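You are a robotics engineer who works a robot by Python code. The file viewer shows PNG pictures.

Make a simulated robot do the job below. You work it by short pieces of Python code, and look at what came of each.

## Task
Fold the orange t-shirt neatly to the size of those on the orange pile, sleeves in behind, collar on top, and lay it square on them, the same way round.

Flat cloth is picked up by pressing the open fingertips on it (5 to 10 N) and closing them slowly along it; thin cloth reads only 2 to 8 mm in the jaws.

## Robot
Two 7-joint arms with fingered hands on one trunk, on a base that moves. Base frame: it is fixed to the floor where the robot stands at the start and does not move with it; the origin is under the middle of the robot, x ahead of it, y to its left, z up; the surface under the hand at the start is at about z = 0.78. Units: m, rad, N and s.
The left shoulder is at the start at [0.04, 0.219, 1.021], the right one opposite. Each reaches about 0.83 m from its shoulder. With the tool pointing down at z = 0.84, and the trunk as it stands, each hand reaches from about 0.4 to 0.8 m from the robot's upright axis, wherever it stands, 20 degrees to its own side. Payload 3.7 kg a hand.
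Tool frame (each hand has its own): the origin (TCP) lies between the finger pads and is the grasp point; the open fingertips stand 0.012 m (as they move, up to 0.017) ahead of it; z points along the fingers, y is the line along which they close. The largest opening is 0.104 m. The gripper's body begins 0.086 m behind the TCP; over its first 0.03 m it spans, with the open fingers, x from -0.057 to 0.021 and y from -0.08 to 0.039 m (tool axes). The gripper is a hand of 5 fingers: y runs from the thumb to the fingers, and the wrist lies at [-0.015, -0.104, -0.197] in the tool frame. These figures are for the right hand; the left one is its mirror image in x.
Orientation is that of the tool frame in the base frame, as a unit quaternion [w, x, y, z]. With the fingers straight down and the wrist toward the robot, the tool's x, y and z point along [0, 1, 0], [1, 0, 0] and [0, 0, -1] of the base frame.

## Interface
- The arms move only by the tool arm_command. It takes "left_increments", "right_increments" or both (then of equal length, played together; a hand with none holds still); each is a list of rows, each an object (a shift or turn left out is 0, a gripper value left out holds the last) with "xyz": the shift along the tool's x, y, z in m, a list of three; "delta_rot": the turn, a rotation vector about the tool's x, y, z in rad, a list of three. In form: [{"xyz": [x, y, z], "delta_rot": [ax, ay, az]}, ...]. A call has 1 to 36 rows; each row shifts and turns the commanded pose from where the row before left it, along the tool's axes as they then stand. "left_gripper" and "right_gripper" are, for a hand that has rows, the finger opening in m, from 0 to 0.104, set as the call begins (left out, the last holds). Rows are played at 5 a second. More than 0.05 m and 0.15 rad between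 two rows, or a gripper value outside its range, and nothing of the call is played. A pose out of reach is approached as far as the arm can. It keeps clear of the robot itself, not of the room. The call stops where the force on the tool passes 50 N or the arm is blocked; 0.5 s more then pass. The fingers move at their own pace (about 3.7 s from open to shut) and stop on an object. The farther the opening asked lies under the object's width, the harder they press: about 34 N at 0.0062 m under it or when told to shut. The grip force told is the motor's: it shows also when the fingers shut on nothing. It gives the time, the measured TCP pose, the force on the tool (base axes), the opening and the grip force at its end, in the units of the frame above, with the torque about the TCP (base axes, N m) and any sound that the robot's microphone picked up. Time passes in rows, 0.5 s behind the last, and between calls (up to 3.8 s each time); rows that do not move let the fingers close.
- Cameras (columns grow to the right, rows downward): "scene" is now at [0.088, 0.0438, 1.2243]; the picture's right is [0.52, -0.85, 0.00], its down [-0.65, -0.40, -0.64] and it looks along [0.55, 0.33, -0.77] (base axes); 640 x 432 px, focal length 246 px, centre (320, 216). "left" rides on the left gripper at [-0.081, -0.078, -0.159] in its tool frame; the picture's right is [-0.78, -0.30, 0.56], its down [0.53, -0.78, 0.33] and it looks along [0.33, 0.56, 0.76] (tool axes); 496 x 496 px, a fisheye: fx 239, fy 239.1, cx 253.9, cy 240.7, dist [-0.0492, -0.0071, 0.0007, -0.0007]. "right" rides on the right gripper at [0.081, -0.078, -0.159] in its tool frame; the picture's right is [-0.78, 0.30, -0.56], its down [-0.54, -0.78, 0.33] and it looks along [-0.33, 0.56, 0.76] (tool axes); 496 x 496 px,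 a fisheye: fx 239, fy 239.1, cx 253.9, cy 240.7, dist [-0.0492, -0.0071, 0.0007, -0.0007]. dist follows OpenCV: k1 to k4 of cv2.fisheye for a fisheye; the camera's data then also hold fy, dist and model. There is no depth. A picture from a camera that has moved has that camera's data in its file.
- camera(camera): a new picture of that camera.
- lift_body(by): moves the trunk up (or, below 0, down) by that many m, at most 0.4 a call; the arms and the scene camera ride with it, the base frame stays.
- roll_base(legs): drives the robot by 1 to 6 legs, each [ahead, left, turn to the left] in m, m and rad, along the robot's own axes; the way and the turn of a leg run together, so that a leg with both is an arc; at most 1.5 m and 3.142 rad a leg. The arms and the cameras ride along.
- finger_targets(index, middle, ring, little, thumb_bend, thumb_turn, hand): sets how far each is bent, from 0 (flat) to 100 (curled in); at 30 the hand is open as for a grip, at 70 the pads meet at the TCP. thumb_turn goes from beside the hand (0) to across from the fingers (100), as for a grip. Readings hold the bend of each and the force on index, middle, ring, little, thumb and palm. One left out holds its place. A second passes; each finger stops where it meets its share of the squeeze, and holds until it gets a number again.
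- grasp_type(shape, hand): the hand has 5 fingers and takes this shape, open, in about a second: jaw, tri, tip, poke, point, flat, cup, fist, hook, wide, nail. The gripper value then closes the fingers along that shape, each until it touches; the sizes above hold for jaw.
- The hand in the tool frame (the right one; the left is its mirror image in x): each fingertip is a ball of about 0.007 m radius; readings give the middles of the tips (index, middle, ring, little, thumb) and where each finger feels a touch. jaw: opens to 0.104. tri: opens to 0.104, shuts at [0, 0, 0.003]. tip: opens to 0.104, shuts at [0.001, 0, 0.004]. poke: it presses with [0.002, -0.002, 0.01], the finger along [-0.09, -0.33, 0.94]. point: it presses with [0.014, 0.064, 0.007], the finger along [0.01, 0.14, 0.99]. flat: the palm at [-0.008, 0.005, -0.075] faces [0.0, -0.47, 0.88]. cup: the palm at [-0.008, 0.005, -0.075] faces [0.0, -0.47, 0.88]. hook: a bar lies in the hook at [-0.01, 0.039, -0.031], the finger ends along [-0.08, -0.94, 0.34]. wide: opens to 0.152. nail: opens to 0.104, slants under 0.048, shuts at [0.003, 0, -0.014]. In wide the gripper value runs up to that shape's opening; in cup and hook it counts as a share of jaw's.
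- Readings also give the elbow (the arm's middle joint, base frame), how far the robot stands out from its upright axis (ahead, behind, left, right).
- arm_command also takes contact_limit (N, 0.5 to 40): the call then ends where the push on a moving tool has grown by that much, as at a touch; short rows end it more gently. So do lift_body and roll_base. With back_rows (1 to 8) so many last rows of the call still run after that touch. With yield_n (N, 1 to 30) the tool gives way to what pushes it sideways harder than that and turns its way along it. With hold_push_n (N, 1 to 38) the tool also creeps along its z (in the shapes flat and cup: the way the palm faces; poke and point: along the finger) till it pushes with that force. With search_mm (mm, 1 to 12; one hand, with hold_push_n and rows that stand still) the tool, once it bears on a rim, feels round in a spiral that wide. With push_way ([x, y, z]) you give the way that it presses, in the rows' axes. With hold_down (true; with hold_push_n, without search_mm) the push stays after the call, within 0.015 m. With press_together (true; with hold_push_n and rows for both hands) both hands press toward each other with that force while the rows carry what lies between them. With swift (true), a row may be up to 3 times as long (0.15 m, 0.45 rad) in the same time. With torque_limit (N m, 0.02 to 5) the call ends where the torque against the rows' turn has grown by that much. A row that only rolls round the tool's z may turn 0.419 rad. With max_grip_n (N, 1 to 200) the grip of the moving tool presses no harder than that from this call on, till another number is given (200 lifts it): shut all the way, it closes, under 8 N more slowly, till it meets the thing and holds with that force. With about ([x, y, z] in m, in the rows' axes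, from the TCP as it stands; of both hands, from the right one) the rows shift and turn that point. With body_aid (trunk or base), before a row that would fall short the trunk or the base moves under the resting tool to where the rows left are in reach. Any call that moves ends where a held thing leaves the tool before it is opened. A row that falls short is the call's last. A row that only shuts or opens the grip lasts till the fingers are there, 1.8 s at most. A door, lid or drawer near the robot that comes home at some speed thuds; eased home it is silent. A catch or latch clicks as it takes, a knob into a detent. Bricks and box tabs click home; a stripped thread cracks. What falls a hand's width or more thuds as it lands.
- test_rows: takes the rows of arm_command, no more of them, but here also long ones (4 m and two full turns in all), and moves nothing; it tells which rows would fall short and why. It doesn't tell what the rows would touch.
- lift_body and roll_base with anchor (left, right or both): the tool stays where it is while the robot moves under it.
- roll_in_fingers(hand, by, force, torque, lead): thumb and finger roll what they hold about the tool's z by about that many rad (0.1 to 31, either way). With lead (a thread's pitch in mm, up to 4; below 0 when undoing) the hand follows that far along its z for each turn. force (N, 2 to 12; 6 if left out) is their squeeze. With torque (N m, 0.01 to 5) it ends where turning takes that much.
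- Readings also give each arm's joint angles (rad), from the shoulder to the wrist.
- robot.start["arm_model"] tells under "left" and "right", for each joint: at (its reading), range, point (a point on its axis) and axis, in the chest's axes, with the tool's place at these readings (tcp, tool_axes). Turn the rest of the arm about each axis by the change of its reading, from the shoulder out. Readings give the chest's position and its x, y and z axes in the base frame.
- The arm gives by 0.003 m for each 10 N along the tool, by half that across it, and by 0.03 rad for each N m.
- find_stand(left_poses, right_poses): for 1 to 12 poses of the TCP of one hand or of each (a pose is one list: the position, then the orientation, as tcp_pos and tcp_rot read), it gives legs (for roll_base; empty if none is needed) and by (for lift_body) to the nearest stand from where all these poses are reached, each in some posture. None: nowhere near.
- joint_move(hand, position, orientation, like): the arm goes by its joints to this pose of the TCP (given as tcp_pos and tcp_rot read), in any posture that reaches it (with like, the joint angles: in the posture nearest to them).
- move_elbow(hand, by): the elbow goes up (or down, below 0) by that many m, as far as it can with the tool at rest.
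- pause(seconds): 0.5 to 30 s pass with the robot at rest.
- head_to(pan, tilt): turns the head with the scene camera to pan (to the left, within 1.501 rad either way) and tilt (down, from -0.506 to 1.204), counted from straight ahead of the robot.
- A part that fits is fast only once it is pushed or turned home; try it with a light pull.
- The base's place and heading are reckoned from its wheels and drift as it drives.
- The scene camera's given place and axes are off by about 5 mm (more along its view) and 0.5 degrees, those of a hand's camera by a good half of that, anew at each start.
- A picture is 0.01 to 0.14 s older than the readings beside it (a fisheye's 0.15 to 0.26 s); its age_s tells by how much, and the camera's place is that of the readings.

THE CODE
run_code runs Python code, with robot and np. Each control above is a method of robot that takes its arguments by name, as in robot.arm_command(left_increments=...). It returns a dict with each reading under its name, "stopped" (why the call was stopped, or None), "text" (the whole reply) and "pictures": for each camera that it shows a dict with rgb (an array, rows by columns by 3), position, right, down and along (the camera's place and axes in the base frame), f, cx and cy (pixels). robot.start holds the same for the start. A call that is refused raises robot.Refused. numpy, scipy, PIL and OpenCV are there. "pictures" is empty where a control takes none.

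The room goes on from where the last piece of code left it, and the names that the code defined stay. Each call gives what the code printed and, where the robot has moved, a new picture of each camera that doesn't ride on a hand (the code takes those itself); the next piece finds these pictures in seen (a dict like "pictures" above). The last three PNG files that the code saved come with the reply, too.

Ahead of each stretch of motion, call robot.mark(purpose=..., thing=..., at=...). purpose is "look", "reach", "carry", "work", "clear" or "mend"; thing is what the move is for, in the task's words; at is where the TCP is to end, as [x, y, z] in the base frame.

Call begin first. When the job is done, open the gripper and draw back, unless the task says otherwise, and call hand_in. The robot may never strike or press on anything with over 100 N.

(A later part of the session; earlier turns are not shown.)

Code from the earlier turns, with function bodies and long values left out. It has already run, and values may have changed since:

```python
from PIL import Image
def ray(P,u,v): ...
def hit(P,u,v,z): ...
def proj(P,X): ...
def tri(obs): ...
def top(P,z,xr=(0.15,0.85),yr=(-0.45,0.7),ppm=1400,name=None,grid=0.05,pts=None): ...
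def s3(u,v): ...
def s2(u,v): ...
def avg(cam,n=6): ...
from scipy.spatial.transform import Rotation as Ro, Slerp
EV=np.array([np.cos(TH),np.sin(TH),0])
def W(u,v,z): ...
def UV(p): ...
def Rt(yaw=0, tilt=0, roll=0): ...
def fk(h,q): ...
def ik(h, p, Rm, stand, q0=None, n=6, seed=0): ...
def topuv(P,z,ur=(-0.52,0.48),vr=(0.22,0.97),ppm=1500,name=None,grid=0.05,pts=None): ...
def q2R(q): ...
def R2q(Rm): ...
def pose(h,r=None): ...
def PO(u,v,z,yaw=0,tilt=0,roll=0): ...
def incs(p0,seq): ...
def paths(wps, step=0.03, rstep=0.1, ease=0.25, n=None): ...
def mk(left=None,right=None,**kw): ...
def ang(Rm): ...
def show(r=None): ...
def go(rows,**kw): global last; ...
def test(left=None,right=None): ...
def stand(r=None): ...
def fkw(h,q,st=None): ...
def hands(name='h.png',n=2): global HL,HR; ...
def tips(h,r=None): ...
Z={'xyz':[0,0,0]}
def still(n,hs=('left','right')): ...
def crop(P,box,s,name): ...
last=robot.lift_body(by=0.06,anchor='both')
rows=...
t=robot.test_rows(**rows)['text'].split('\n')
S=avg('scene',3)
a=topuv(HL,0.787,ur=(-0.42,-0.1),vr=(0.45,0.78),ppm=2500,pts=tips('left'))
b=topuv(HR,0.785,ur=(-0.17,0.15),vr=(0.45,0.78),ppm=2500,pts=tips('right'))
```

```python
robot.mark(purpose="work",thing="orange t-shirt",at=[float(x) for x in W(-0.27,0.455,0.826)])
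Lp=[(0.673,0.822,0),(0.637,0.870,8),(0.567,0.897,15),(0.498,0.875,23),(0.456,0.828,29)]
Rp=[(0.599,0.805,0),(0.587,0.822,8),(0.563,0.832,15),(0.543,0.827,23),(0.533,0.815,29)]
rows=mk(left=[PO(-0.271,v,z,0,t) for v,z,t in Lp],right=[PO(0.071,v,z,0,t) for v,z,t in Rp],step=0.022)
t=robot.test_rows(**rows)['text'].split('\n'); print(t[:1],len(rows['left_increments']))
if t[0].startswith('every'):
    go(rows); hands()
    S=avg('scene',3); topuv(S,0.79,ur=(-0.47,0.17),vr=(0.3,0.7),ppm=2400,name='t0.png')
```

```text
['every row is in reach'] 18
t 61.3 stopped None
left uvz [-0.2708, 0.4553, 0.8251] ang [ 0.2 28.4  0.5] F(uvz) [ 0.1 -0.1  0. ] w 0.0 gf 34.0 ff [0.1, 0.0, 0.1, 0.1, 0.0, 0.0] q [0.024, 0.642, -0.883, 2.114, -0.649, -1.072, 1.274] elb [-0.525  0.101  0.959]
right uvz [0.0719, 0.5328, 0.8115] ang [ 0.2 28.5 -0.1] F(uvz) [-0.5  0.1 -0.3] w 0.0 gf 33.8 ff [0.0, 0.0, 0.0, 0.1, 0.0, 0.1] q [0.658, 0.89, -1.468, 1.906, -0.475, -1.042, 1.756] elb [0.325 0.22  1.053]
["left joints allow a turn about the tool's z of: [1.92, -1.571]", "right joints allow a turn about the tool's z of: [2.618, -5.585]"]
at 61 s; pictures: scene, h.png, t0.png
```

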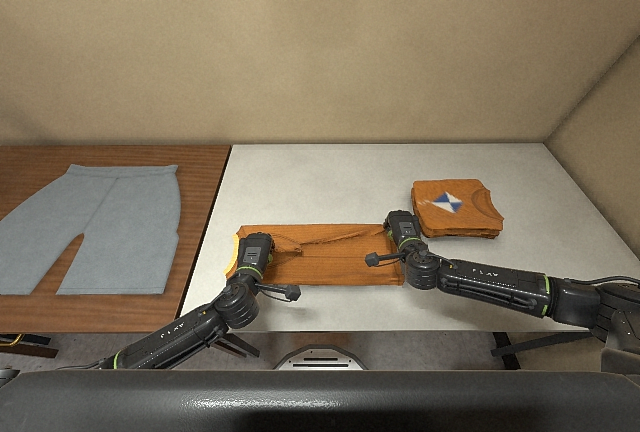

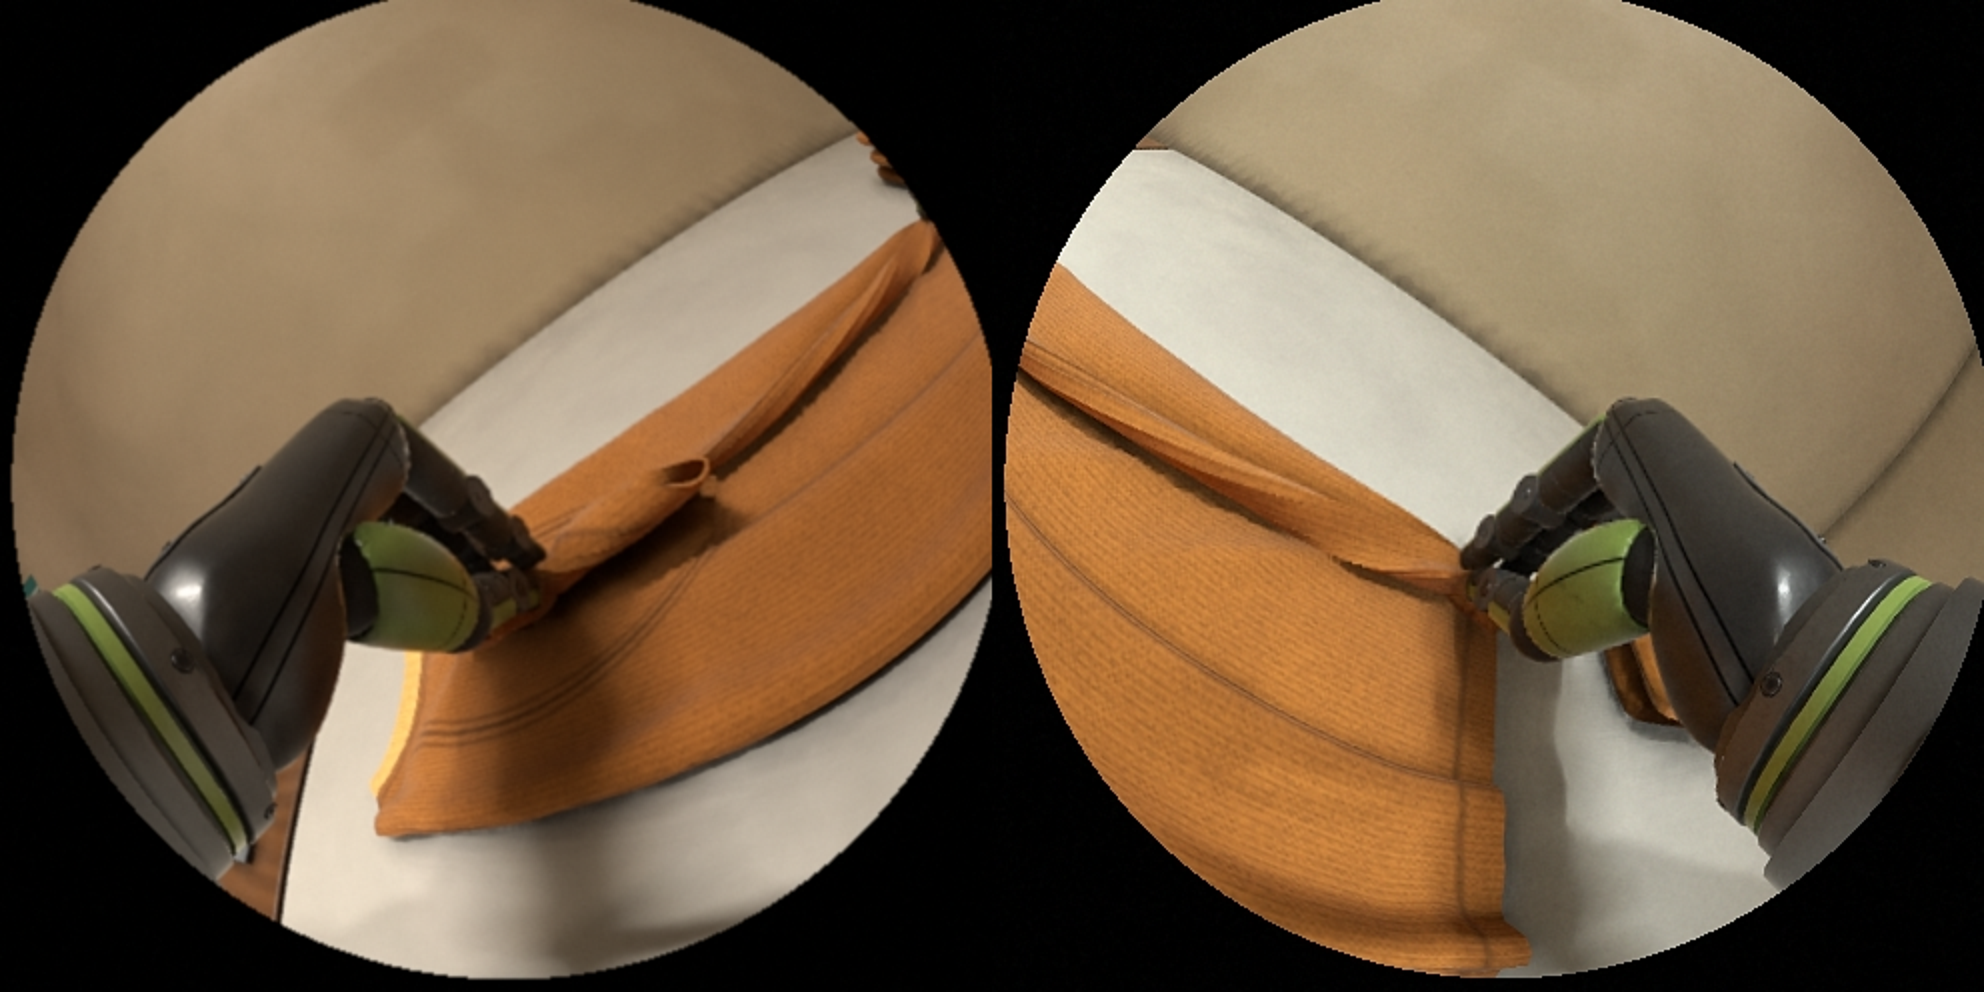

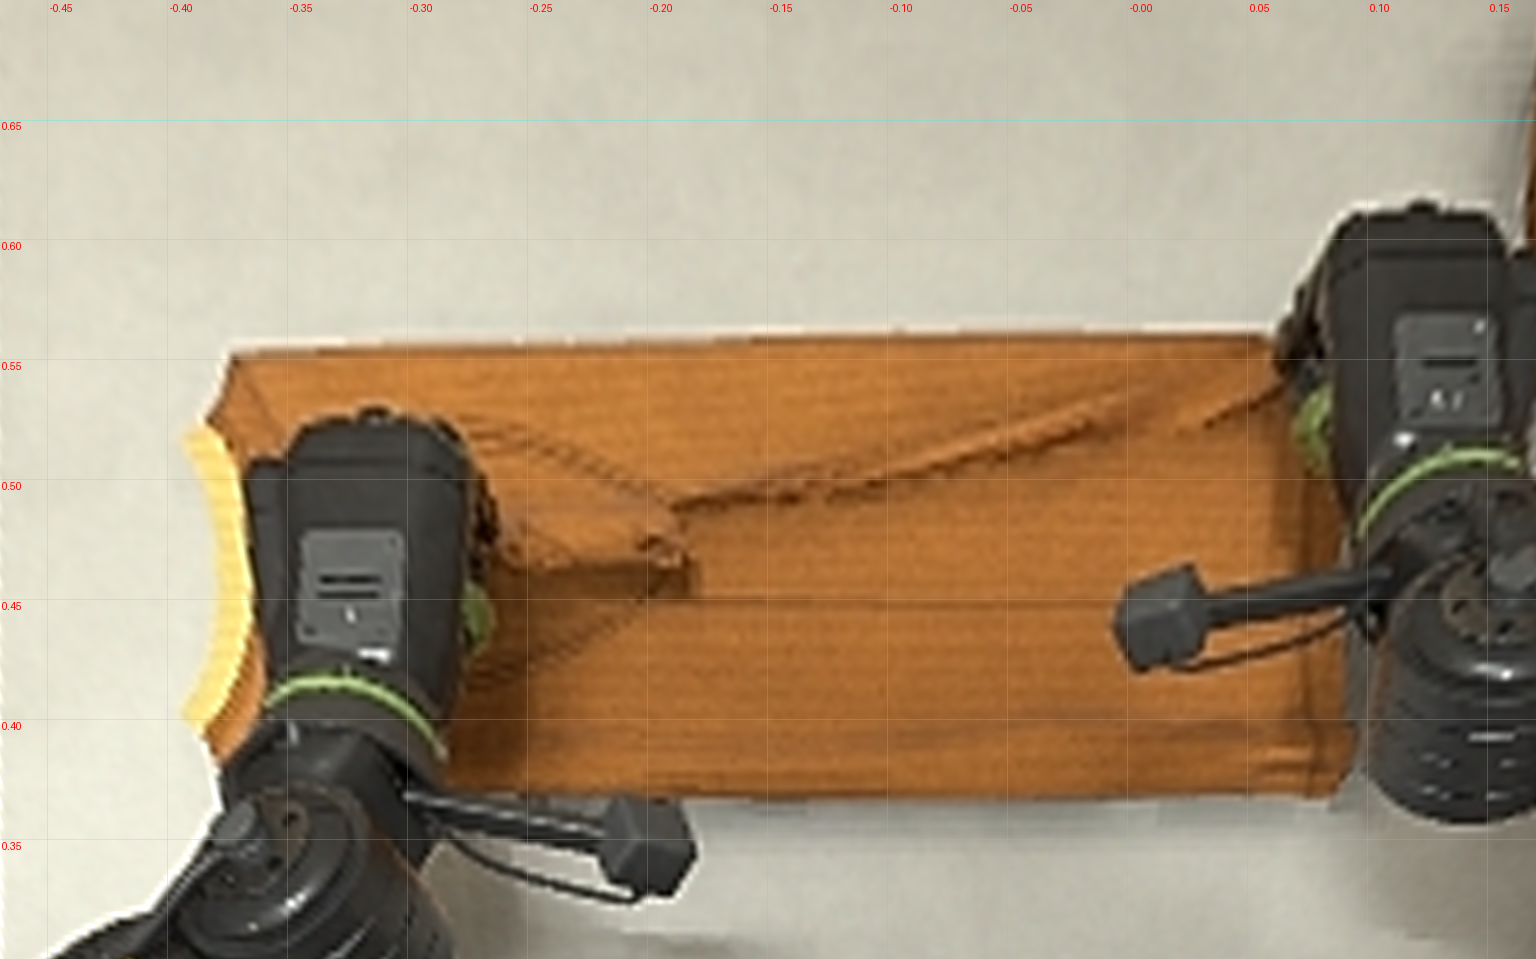

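```python
robot.mark(purpose="clear",thing="orange t-shirt",at=[float(x) for x in W(-0.271,0.39,0.83)])
go(mk(left=[PO(-0.271,0.453,0.818,0,26)],right=[PO(0.071,0.526,0.808,0,26)],n=2))
rows=mk(left=[PO(-0.271,0.425,0.816,0,15),PO(-0.271,0.392,0.817,0,10),PO(-0.271,0.385,0.85,0,8)],right=[PO(0.071,0.50,0.807,0,15),PO(0.071,0.468,0.808,0,10),PO(0.071,0.46,0.845,0,8)],step=0.013)
rows={k:[dict(Z) for _ in range(5)]+v for k,v in rows.items()}
t=robot.test_rows(**rows)['text'].split('\n'); print(t[:2])
if t[0].startswith('every'):
    go(rows,left_gripper=0.024,right_gripper=0.024); hands()
    S=avg('scene',3); topuv(S,0.79,ur=(-0.47,0.17),vr=(0.3,0.7),ppm=2400,name='t0.png')
```

```text
t 62.3 stopped None
left uvz [-0.271, 0.4533, 0.8179] ang [ 0.  26.  -0.3] F(uvz) [ 0.5 -0.1  0.2] w 0.0 gf 34.1 ff [0.0, 0.0, 0.0, 0.0, 0.0, 0.0] q [0.047, 0.66, -0.897, 2.108, -0.586, -1.075, 1.274] elb [-0.529  0.107  0.963]
right uvz [0.0706, 0.5258, 0.8083] ang [ 0.1 26.3 -0.1] F(uvz) [-0.1 -0.1 -0.2] w 0.0 gf 33.9 ff [0.0, 0.0, 0.1, 0.1, 0.0, 0.0] q [0.663, 0.895, -1.471, 1.922, -0.424, -1.045, 1.73] elb [0.326 0.22  1.055]
["left joints allow a turn about the tool's z of: [1.745, -1.571]", "right joints allow a turn about the tool's z of: [2.443, -5.585]"]
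['every row is in reach', 'left fingertips at the last pose, as now bent (base frame): [[0.33, 0.336, 0.845], [0.322, 0.355, 0.847], [0.317, 0.369, 0.849], [0.313, 0.384, 0.861], [0.317, 0.342, 0.846]]']
t 66.6 stopped None
left uvz [-0.2705, 0.385, 0.8493] ang [ 0.   8.2 -0.1] F(uvz) [ 0.2 -0.2  0. ] w 0.0245 gf 0.1 ff [0.0, 0.1, 0.0, 0.0, 0.0, 0.0] q [0.091, 0.7, -0.874, 2.388, -0.178, -1.45, 1.068] elb [-0.541  0.117  0.971]
right uvz [0.0707, 0.4598, 0.8446] ang [-0.   7.8 -0.1] F(uvz) [-0.  -0.2 -0.3] w 0.0241 gf 0.0 ff [0.0, 0.0, 0.0, 0.0, 0.1, 0.0] q [0.808, 1.014, -1.468, 2.206, 0.12, -1.206, 1.477] elb [0.349 0.221 1.096]
["left joints allow a turn about the tool's z of: [5.411, -1.222]", "right joints allow a turn about the tool's z of: [1.571, -1.047]"]
at 67 s; pictures: scene, h.png, t0.png
```

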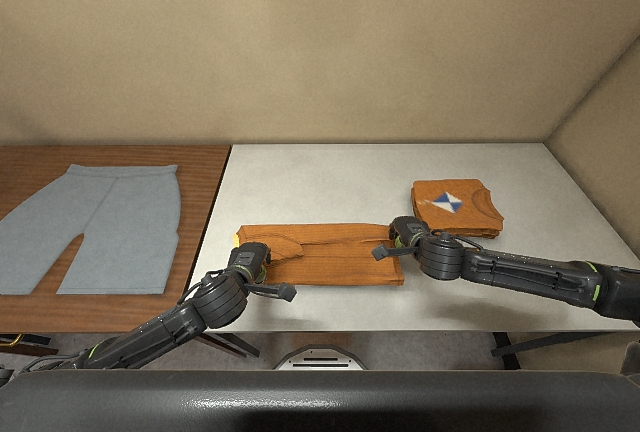

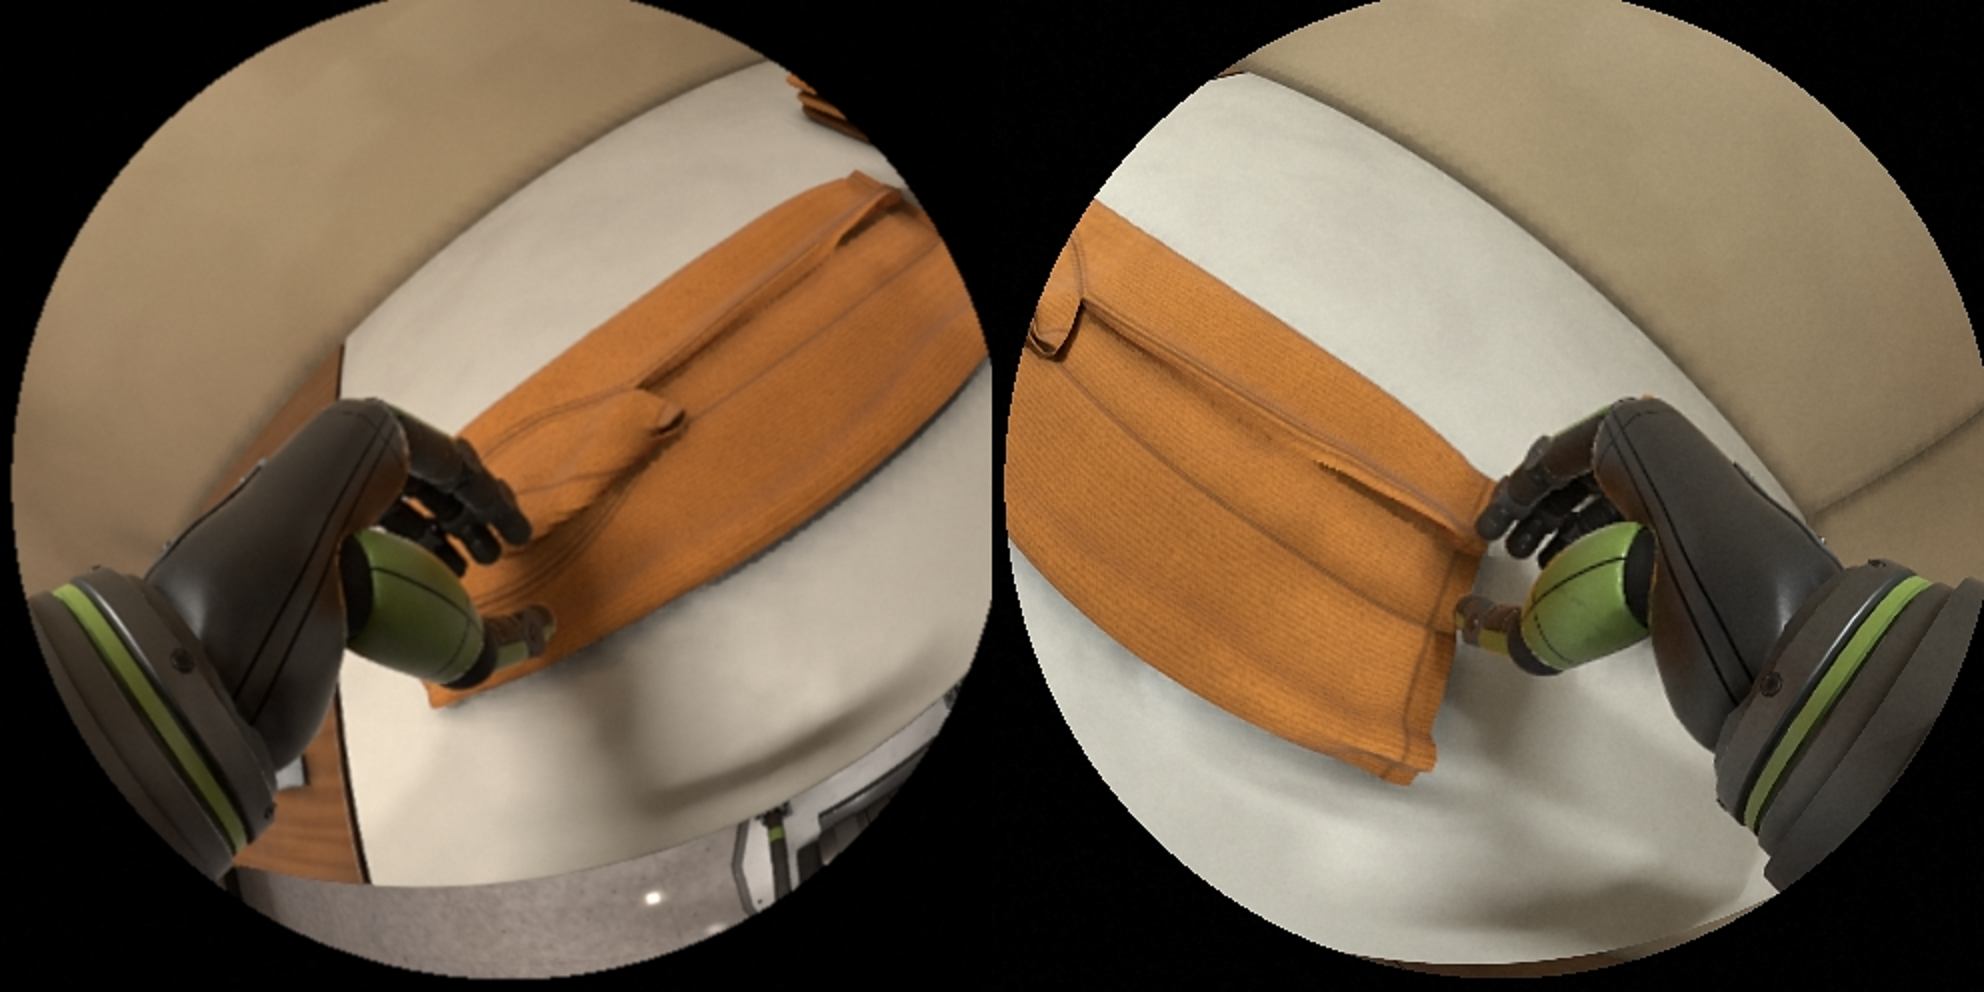

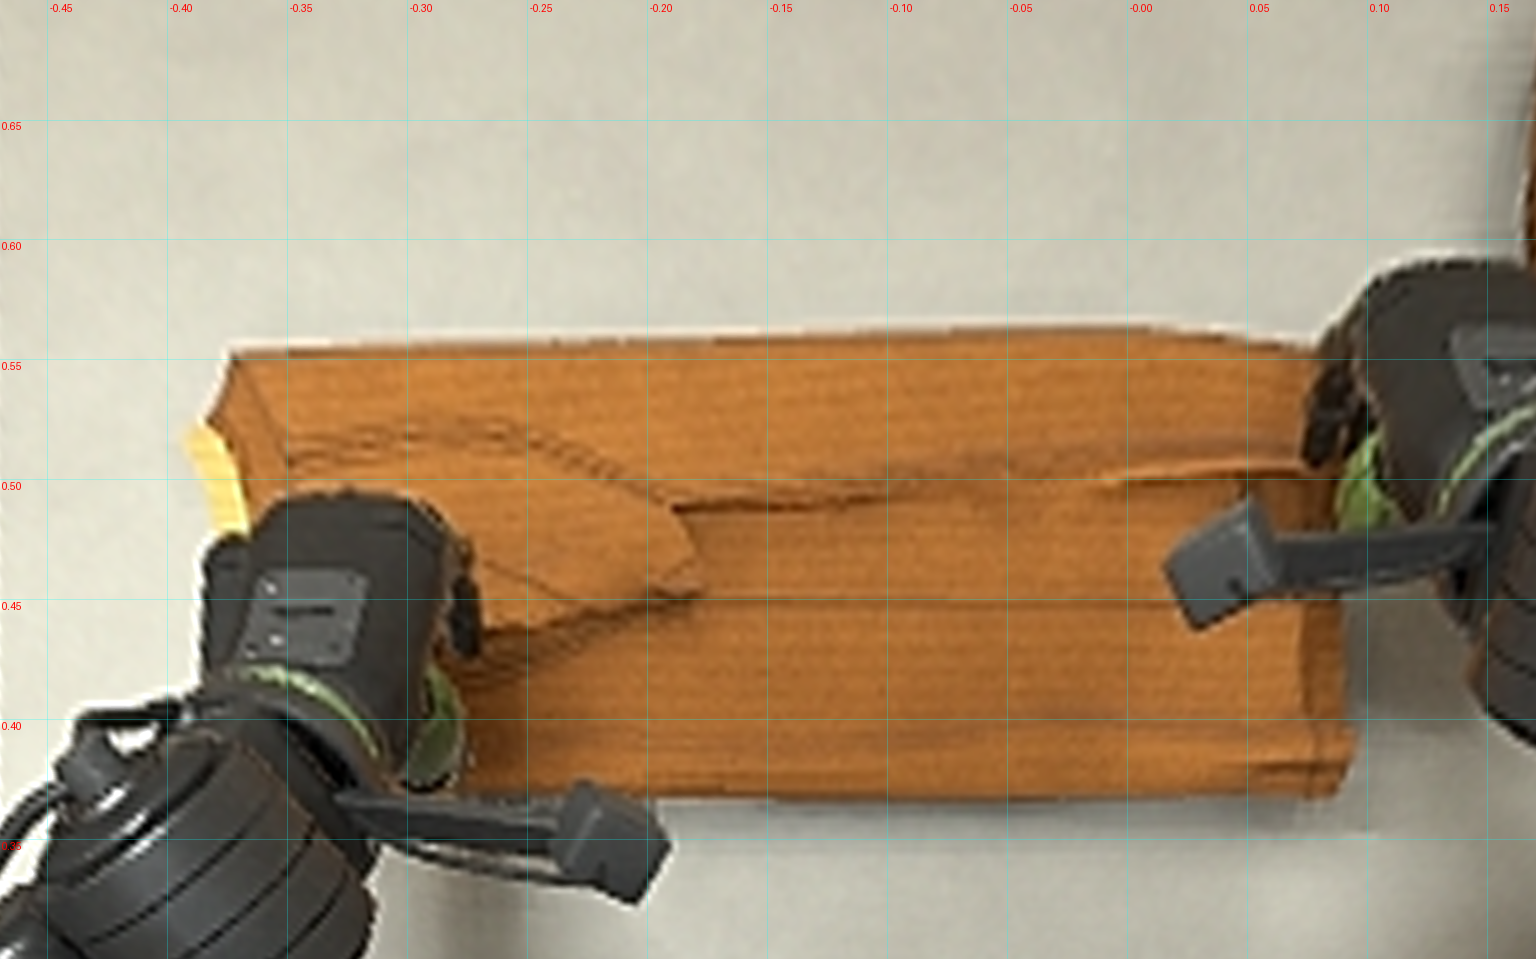

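```python
HL=avg('left',5); HR=avg('right',5)
crop(HL,(200,160,380,320),7,'t0.png'); crop(HR,(0,90,280,330),5,'t1.png')
topuv(HL,0.80,ur=(-0.42,-0.1),vr=(0.33,0.6),ppm=3500,pts=tips('left'),name='t2.png',grid=0.02)
```

```text
at 67 s; pictures: t0.png, t1.png, t2.png
```

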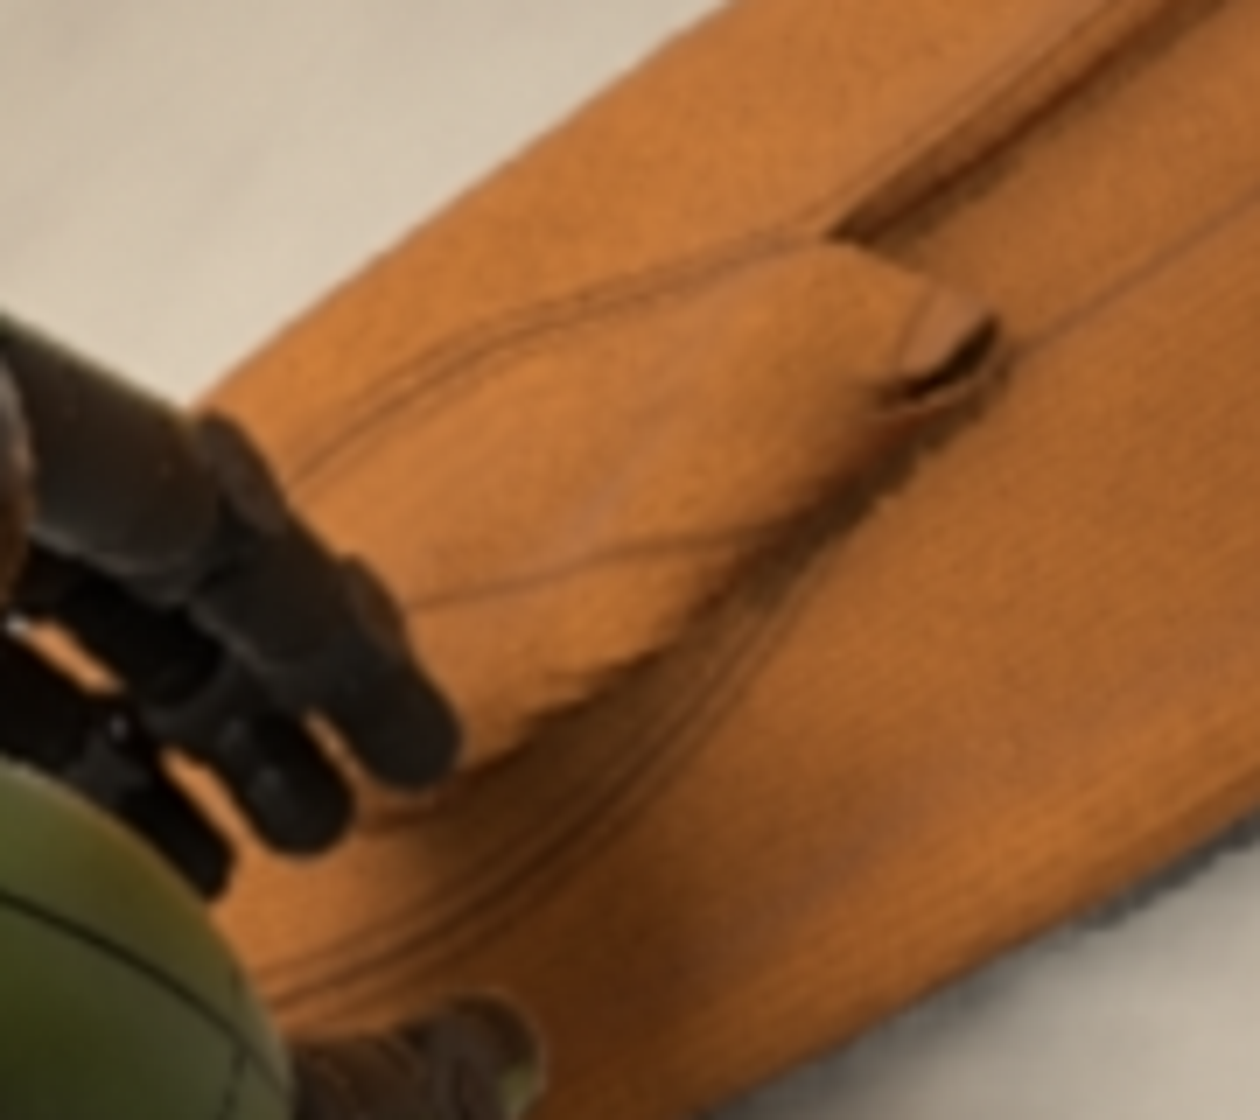

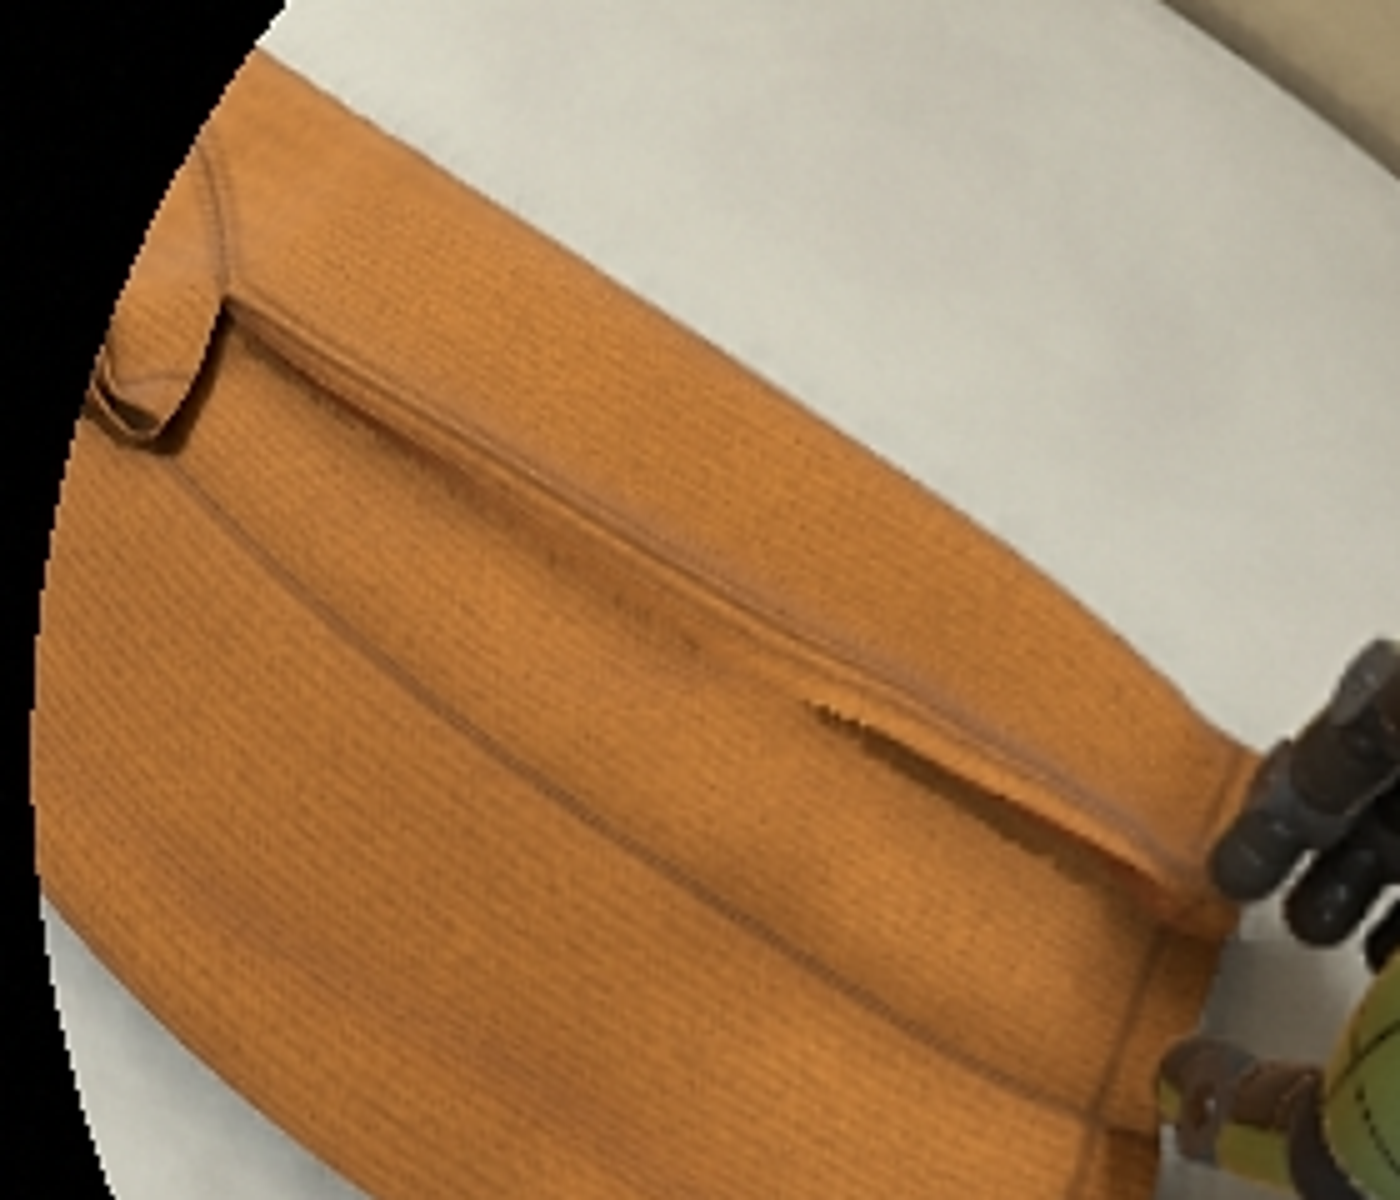

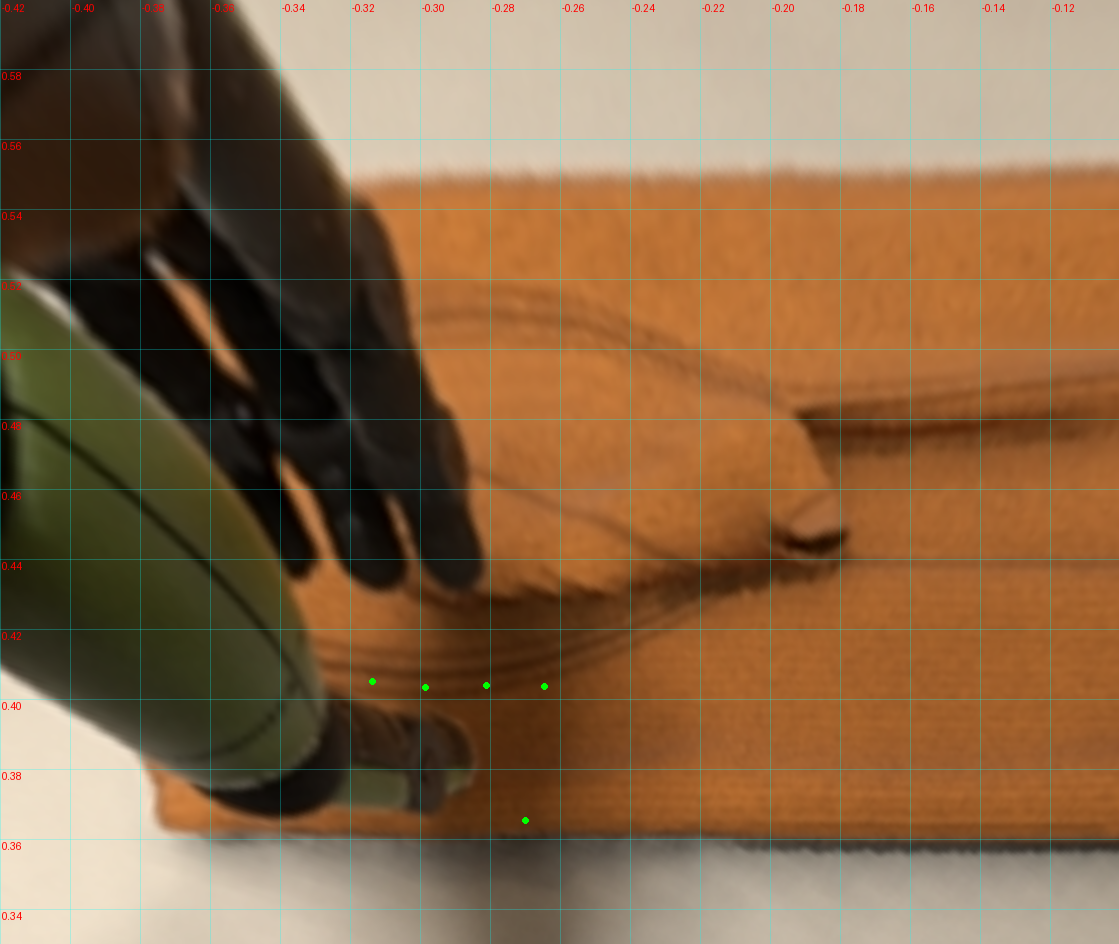

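```python
def RtL(yaw,lean):
    # lean>0: hand leans to the left (about table v axis)
    return Ro.from_rotvec(-EV*np.radians(lean)).as_matrix()@Rt(yaw,0)
def PL(u,v,z,yaw,lean=0): return (W(u,v,z),RtL(yaw,lean))
print(UV(RtL(-90,30)[:,2]),UV(Rt(-90,30)[:,2]))
arc=[(0.061,0.795,0),(0.04,0.87,4),(-0.04,0.95,9),(-0.16,0.98,15),(-0.28,0.93,22),(-0.35,0.82,28),(-0.39,0.86,20)]
for yl,yr in [(-90,90),(-75,75),(-60,60)]:
    print(yl,yr)
    t=robot.test_rows(left_increments=incs(pose('left'),[PL(-0.1,0.5,0.88,yl*0.6),PL(0.061,0.53,0.83,yl)]+[PL(u,0.53,z,yl,l) for u,z,l in arc]),right_increments=incs(pose('right'),[PL(0.07,0.41,0.86,yr*0.6),PL(0.061,0.388,0.83,yr)]+[PL(u,0.388,z,yr,l) for u,z,l in arc]))
    print([l for l in t['text'].split('\n') if 'fingertips' not in l])
```

```text
[ 0.5    0.    -0.866] [ 0.5    0.    -0.866]
-90 90
["right hand would fall short: row 8, 9 (row 8: the arm would meet the robot's body; short by 0.026 m and 0.017 rad; no clear posture reaches the last pose from here; it does with the base 0.0 m ahead and 0.1 to the left; it does with the tool turned by [0.14, 0.209, -0.07] rad about the base axes; with body_aid the robot looks for a place from which the rows are in reach)"]
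-75 75
["right hand would fall short: row 8, 9 (row 8: the arm would meet the robot's body; short by 0.022 m and 0.017 rad; no clear posture reaches the last pose from here; it does with the base 0.0 m ahead and 0.1 to the left; it does with the tool turned by [0.192, 0.175, -0.052] rad about the base axes; with body_aid the robot looks for a place from which the rows are in reach)"]
-60 60
["right hand would fall short: row 8, 9 (row 8: the arm would meet the robot's body; short by 0.03 m and 0.017 rad; no clear posture reaches the last pose from here; it does with the base 0.0 m ahead and 0.1 to the left; it does with the tool turned by [0.227, 0.105, -0.017] rad about the base axes; with body_aid the robot looks for a place from which the rows are in reach)"]
at 67 s; pictures: scene
```

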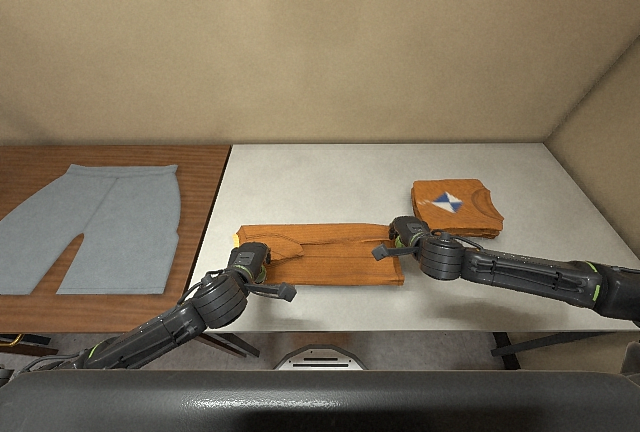

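```python
for yr,lr in [(90,15),(90,8),(80,12),(80,5)]:
    t=robot.test_rows(left_increments=incs(pose('left'),[PL(-0.1,0.5,0.88,-50),PL(0.061,0.53,0.83,-85)]+[PL(u,0.53,z,-85,l) for u,z,l in arc]),right_increments=incs(pose('right'),[PL(0.07,0.41,0.86,yr*0.6),PL(0.061,0.388,0.83,yr)]+[PL(u,0.388,z,yr,l*lr/28) for u,z,l in arc]))
    print(yr,lr,[l[:170] for l in t['text'].split('\n') if 'fingertips' not in l])
car=[(-0.16,0.80,0),(-0.2,1.05,10),(0.1,1.14,15),(0.43,1.13,25),(0.3,1.0,25),(0.17,0.87,28),(0.13,0.9,20)]
for st in [(0.04,0.10,0,1.22),(0.05,0.10,0,1.16)]:
    print(st)
    for i,(u,z,l) in enumerate(car):
        dv=0 if i<2 else 0.15
        a=ik('left',*PL(u,0.39+dv,z,-90,l),st,q0=last['left_joint angles'],n=2); b=ik('right',*PL(u,0.535+dv,z,90,l*0.7),st,q0=last['right_joint angles'],n=2)
        a=min(a,key=lambda x:round(x[0],2)); b=min(b,key=lambda x:round(x[0],2))
        print(u,z,'L',round(a[0],3),a[1],a[2],'R',round(b[0],3),b[1],b[2])
```

```text
90 15 ['every row is in reach']
90 8 ['every row is in reach']
80 12 ['every row is in reach']
80 5 ['every row is in reach']
(0.04, 0.1, 0, 1.22)
-0.16 0.8 L 0.0 [ 0.32   1.12  -0.9    2.024  1.49  -0.904 -1.021] [-0.456  0.199  1.081] R 0.0 [ 0.988 -0.159 -1.409  0.922  1.339 -0.87  -0.653] [0.191 0.4   1.053]
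-0.2 1.05 L 0.0 [ 0.791  1.58  -0.777  2.212  2.296 -1.127 -1.101] [-0.495  0.157  1.224] R 0.001 [ 1.59  -0.298 -1.451  0.945  1.694 -1.182 -0.355] [0.149 0.437 1.229]
0.1 1.14 L 0.0 [ 1.404  0.417 -1.07   1.659  1.782 -1.163 -0.39 ] [-0.29   0.434  1.181] R 0.0 [ 1.73   0.183 -1.363  0.736  1.887 -1.587 -0.954] [0.3   0.45  1.275]
0.43 1.13 L 0.228 [ 1.654 -0.371 -1.568  0.874  2.162 -0.534 -0.595] [-0.043  0.427  1.245] R 0.01 [ 1.775  0.456 -1.368  0.228  1.67  -1.877 -1.716] [0.383 0.426 1.284]
0.3 1.0 L 0.0 [ 1.183 -0.045 -1.301  1.244  1.615 -0.709 -0.575] [-0.144  0.434  1.107] R 0.0 [ 1.508  0.571 -1.427  0.906  1.782 -1.515 -1.242] [0.416 0.417 1.206]
0.17 0.87 L 0.0 [ 0.725  0.218 -1.007  1.358  1.611 -0.842 -1.047] [-0.23   0.355  0.994] R 0.0 [ 1.253  0.268 -1.327  0.793  1.516 -1.326 -1.114] [0.326 0.437 1.128]
0.13 0.9 L 0.0 [ 0.835  0.331 -1.061  1.514  1.523 -0.923 -0.808] [-0.264  0.373  1.023] R 0.0 [ 1.283  0.246 -1.299  0.823  1.583 -1.323 -1.076] [0.32  0.441 1.137]
(0.05, 0.1, 0, 1.16)
-0.16 0.8 L 0.0 [ 0.399  1.239 -0.857  2.147  1.597 -0.958 -0.959] [-0.462  0.197  1.058] R 0.0 [ 1.105 -0.144 -1.425  1.042  1.367 -0.931 -0.513] [0.206 0.419 1.023]
-0.2 1.05 L 0.0 [ 0.861  1.574 -0.624  2.166  2.384 -1.289 -0.995] [-0.484  0.158  1.167] R 0.001 [ 1.727 -0.36  -1.425  0.82   1.811 -1.251 -0.391] [0.141 0.425 1.209]
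0.1 1.14 L 0.0 [ 1.528  0.412 -1.034  1.6    1.875 -1.24  -0.367] [-0.279  0.437  1.159] R 0.001 [ 1.845  0.053 -1.329  0.488  1.891 -1.706 -1.015] [0.269 0.444 1.251]
0.43 1.13 L 0.185 [ 1.799 -0.371 -1.566  0.83   2.304 -0.611 -0.601] [-0.033  0.42   1.226] R 0.091 [ 1.88   0.391 -1.275  0.145  1.548 -1.95  -1.714] [0.375 0.424 1.257]
0.3 1.0 L 0.0 [ 1.298 -0.009 -1.276  1.319  1.641 -0.761 -0.463] [-0.145  0.446  1.081] R 0.0 [ 1.638  0.547 -1.48   0.891  1.854 -1.587 -1.203] [0.419 0.42  1.181]
0.17 0.87 L 0.0 [ 0.808  0.282 -1.003  1.507  1.589 -0.877 -0.864] [-0.24   0.371  0.955] R 0.0 [ 1.373  0.295 -1.39   0.881  1.605 -1.383 -1.026] [0.344 0.443 1.103]
0.13 0.9 L 0.0 [ 0.94   0.384 -1.054  1.621  1.558 -0.971 -0.676] [-0.27   0.388  0.992] R 0.0 [ 1.4    0.258 -1.347  0.881  1.663 -1.38  -0.997] [0.333 0.447 1.112]
at 67 s; pictures: scene
```

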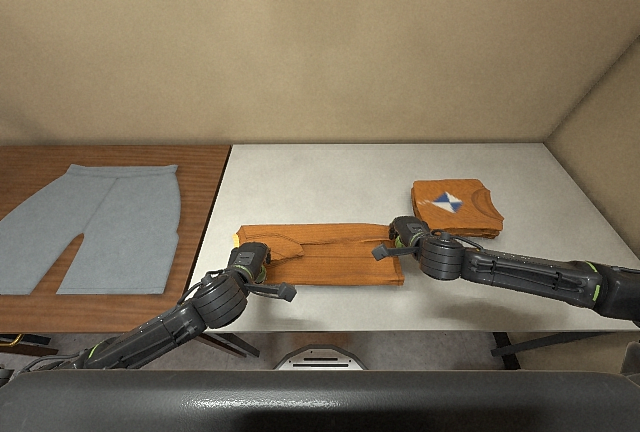

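```python
robot.mark(purpose="reach",thing="orange t-shirt",at=[float(x) for x in W(0.061,0.388,0.80)])
rows=mk(left=[PL(-0.16,0.47,0.885,-40),PL(0.02,0.528,0.865,-82),PL(0.061,0.53,0.828,-90)],right=[PL(0.085,0.425,0.865,40),PL(0.068,0.39,0.855,82),PL(0.061,0.388,0.828,90)],step=0.037,rstep=0.11)
t=robot.test_rows(**rows)['text'].split('\n'); print(t[:2],len(rows['left_increments']))
if t[0].startswith('every'):
    go(rows,left_gripper=0.036,right_gripper=0.036); hands()
    S=avg('scene',3); topuv(S,0.79,ur=(-0.47,0.17),vr=(0.3,0.7),ppm=2400,name='t0.png')
    a=topuv(HL,0.79,ur=(-0.12,0.16),vr=(0.32,0.62),ppm=3000,pts=tips('left'),grid=0.02); b=topuv(HR,0.788,ur=(-0.12,0.16),vr=(0.32,0.62),ppm=3000,pts=tips('right'),grid=0.02)
    Image.fromarray(np.hstack([np.array(a),np.array(b)])).save('t1.png')
```

```text
['every row is in reach', 'left fingertips at the last pose, as now bent (base frame): [[0.529, 0.026, 0.823], [0.546, 0.03, 0.823], [0.563, 0.033, 0.827], [0.578, 0.033, 0.839], [0.527, 0.066, 0.824]]'] 20
t 70.9 stopped None
left uvz [0.0619, 0.5298, 0.8268] ang [-89.9  -0.3   0. ] F(uvz) [-0.1 -0.2  0.1] w 0.0354 gf 0.0 ff [0.0, 0.0, 0.0, 0.0, 0.1, 0.1] q [1.061, -0.215, -1.302, 0.737, 1.421, -0.956, -0.827] elb [-0.262  0.353  1.076]
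right uvz [0.0614, 0.388, 0.8278] ang [89.8 -0.1 -0.1] F(uvz) [-0.1 -0.2  0. ] w 0.0347 gf 0.0 ff [0.0, 0.0, 0.0, 0.1, 0.0, 0.0] q [1.173, 1.114, -1.761, 1.95, 1.759, -0.681, -0.995] elb [0.366 0.231 1.156]
["left joints allow a turn about the tool's z of: [0.175, -1.571]", "right joints allow a turn about the tool's z of: [0.349, -3.316]"]
at 71 s; pictures: scene, h.png, t0.png, t1.png
```

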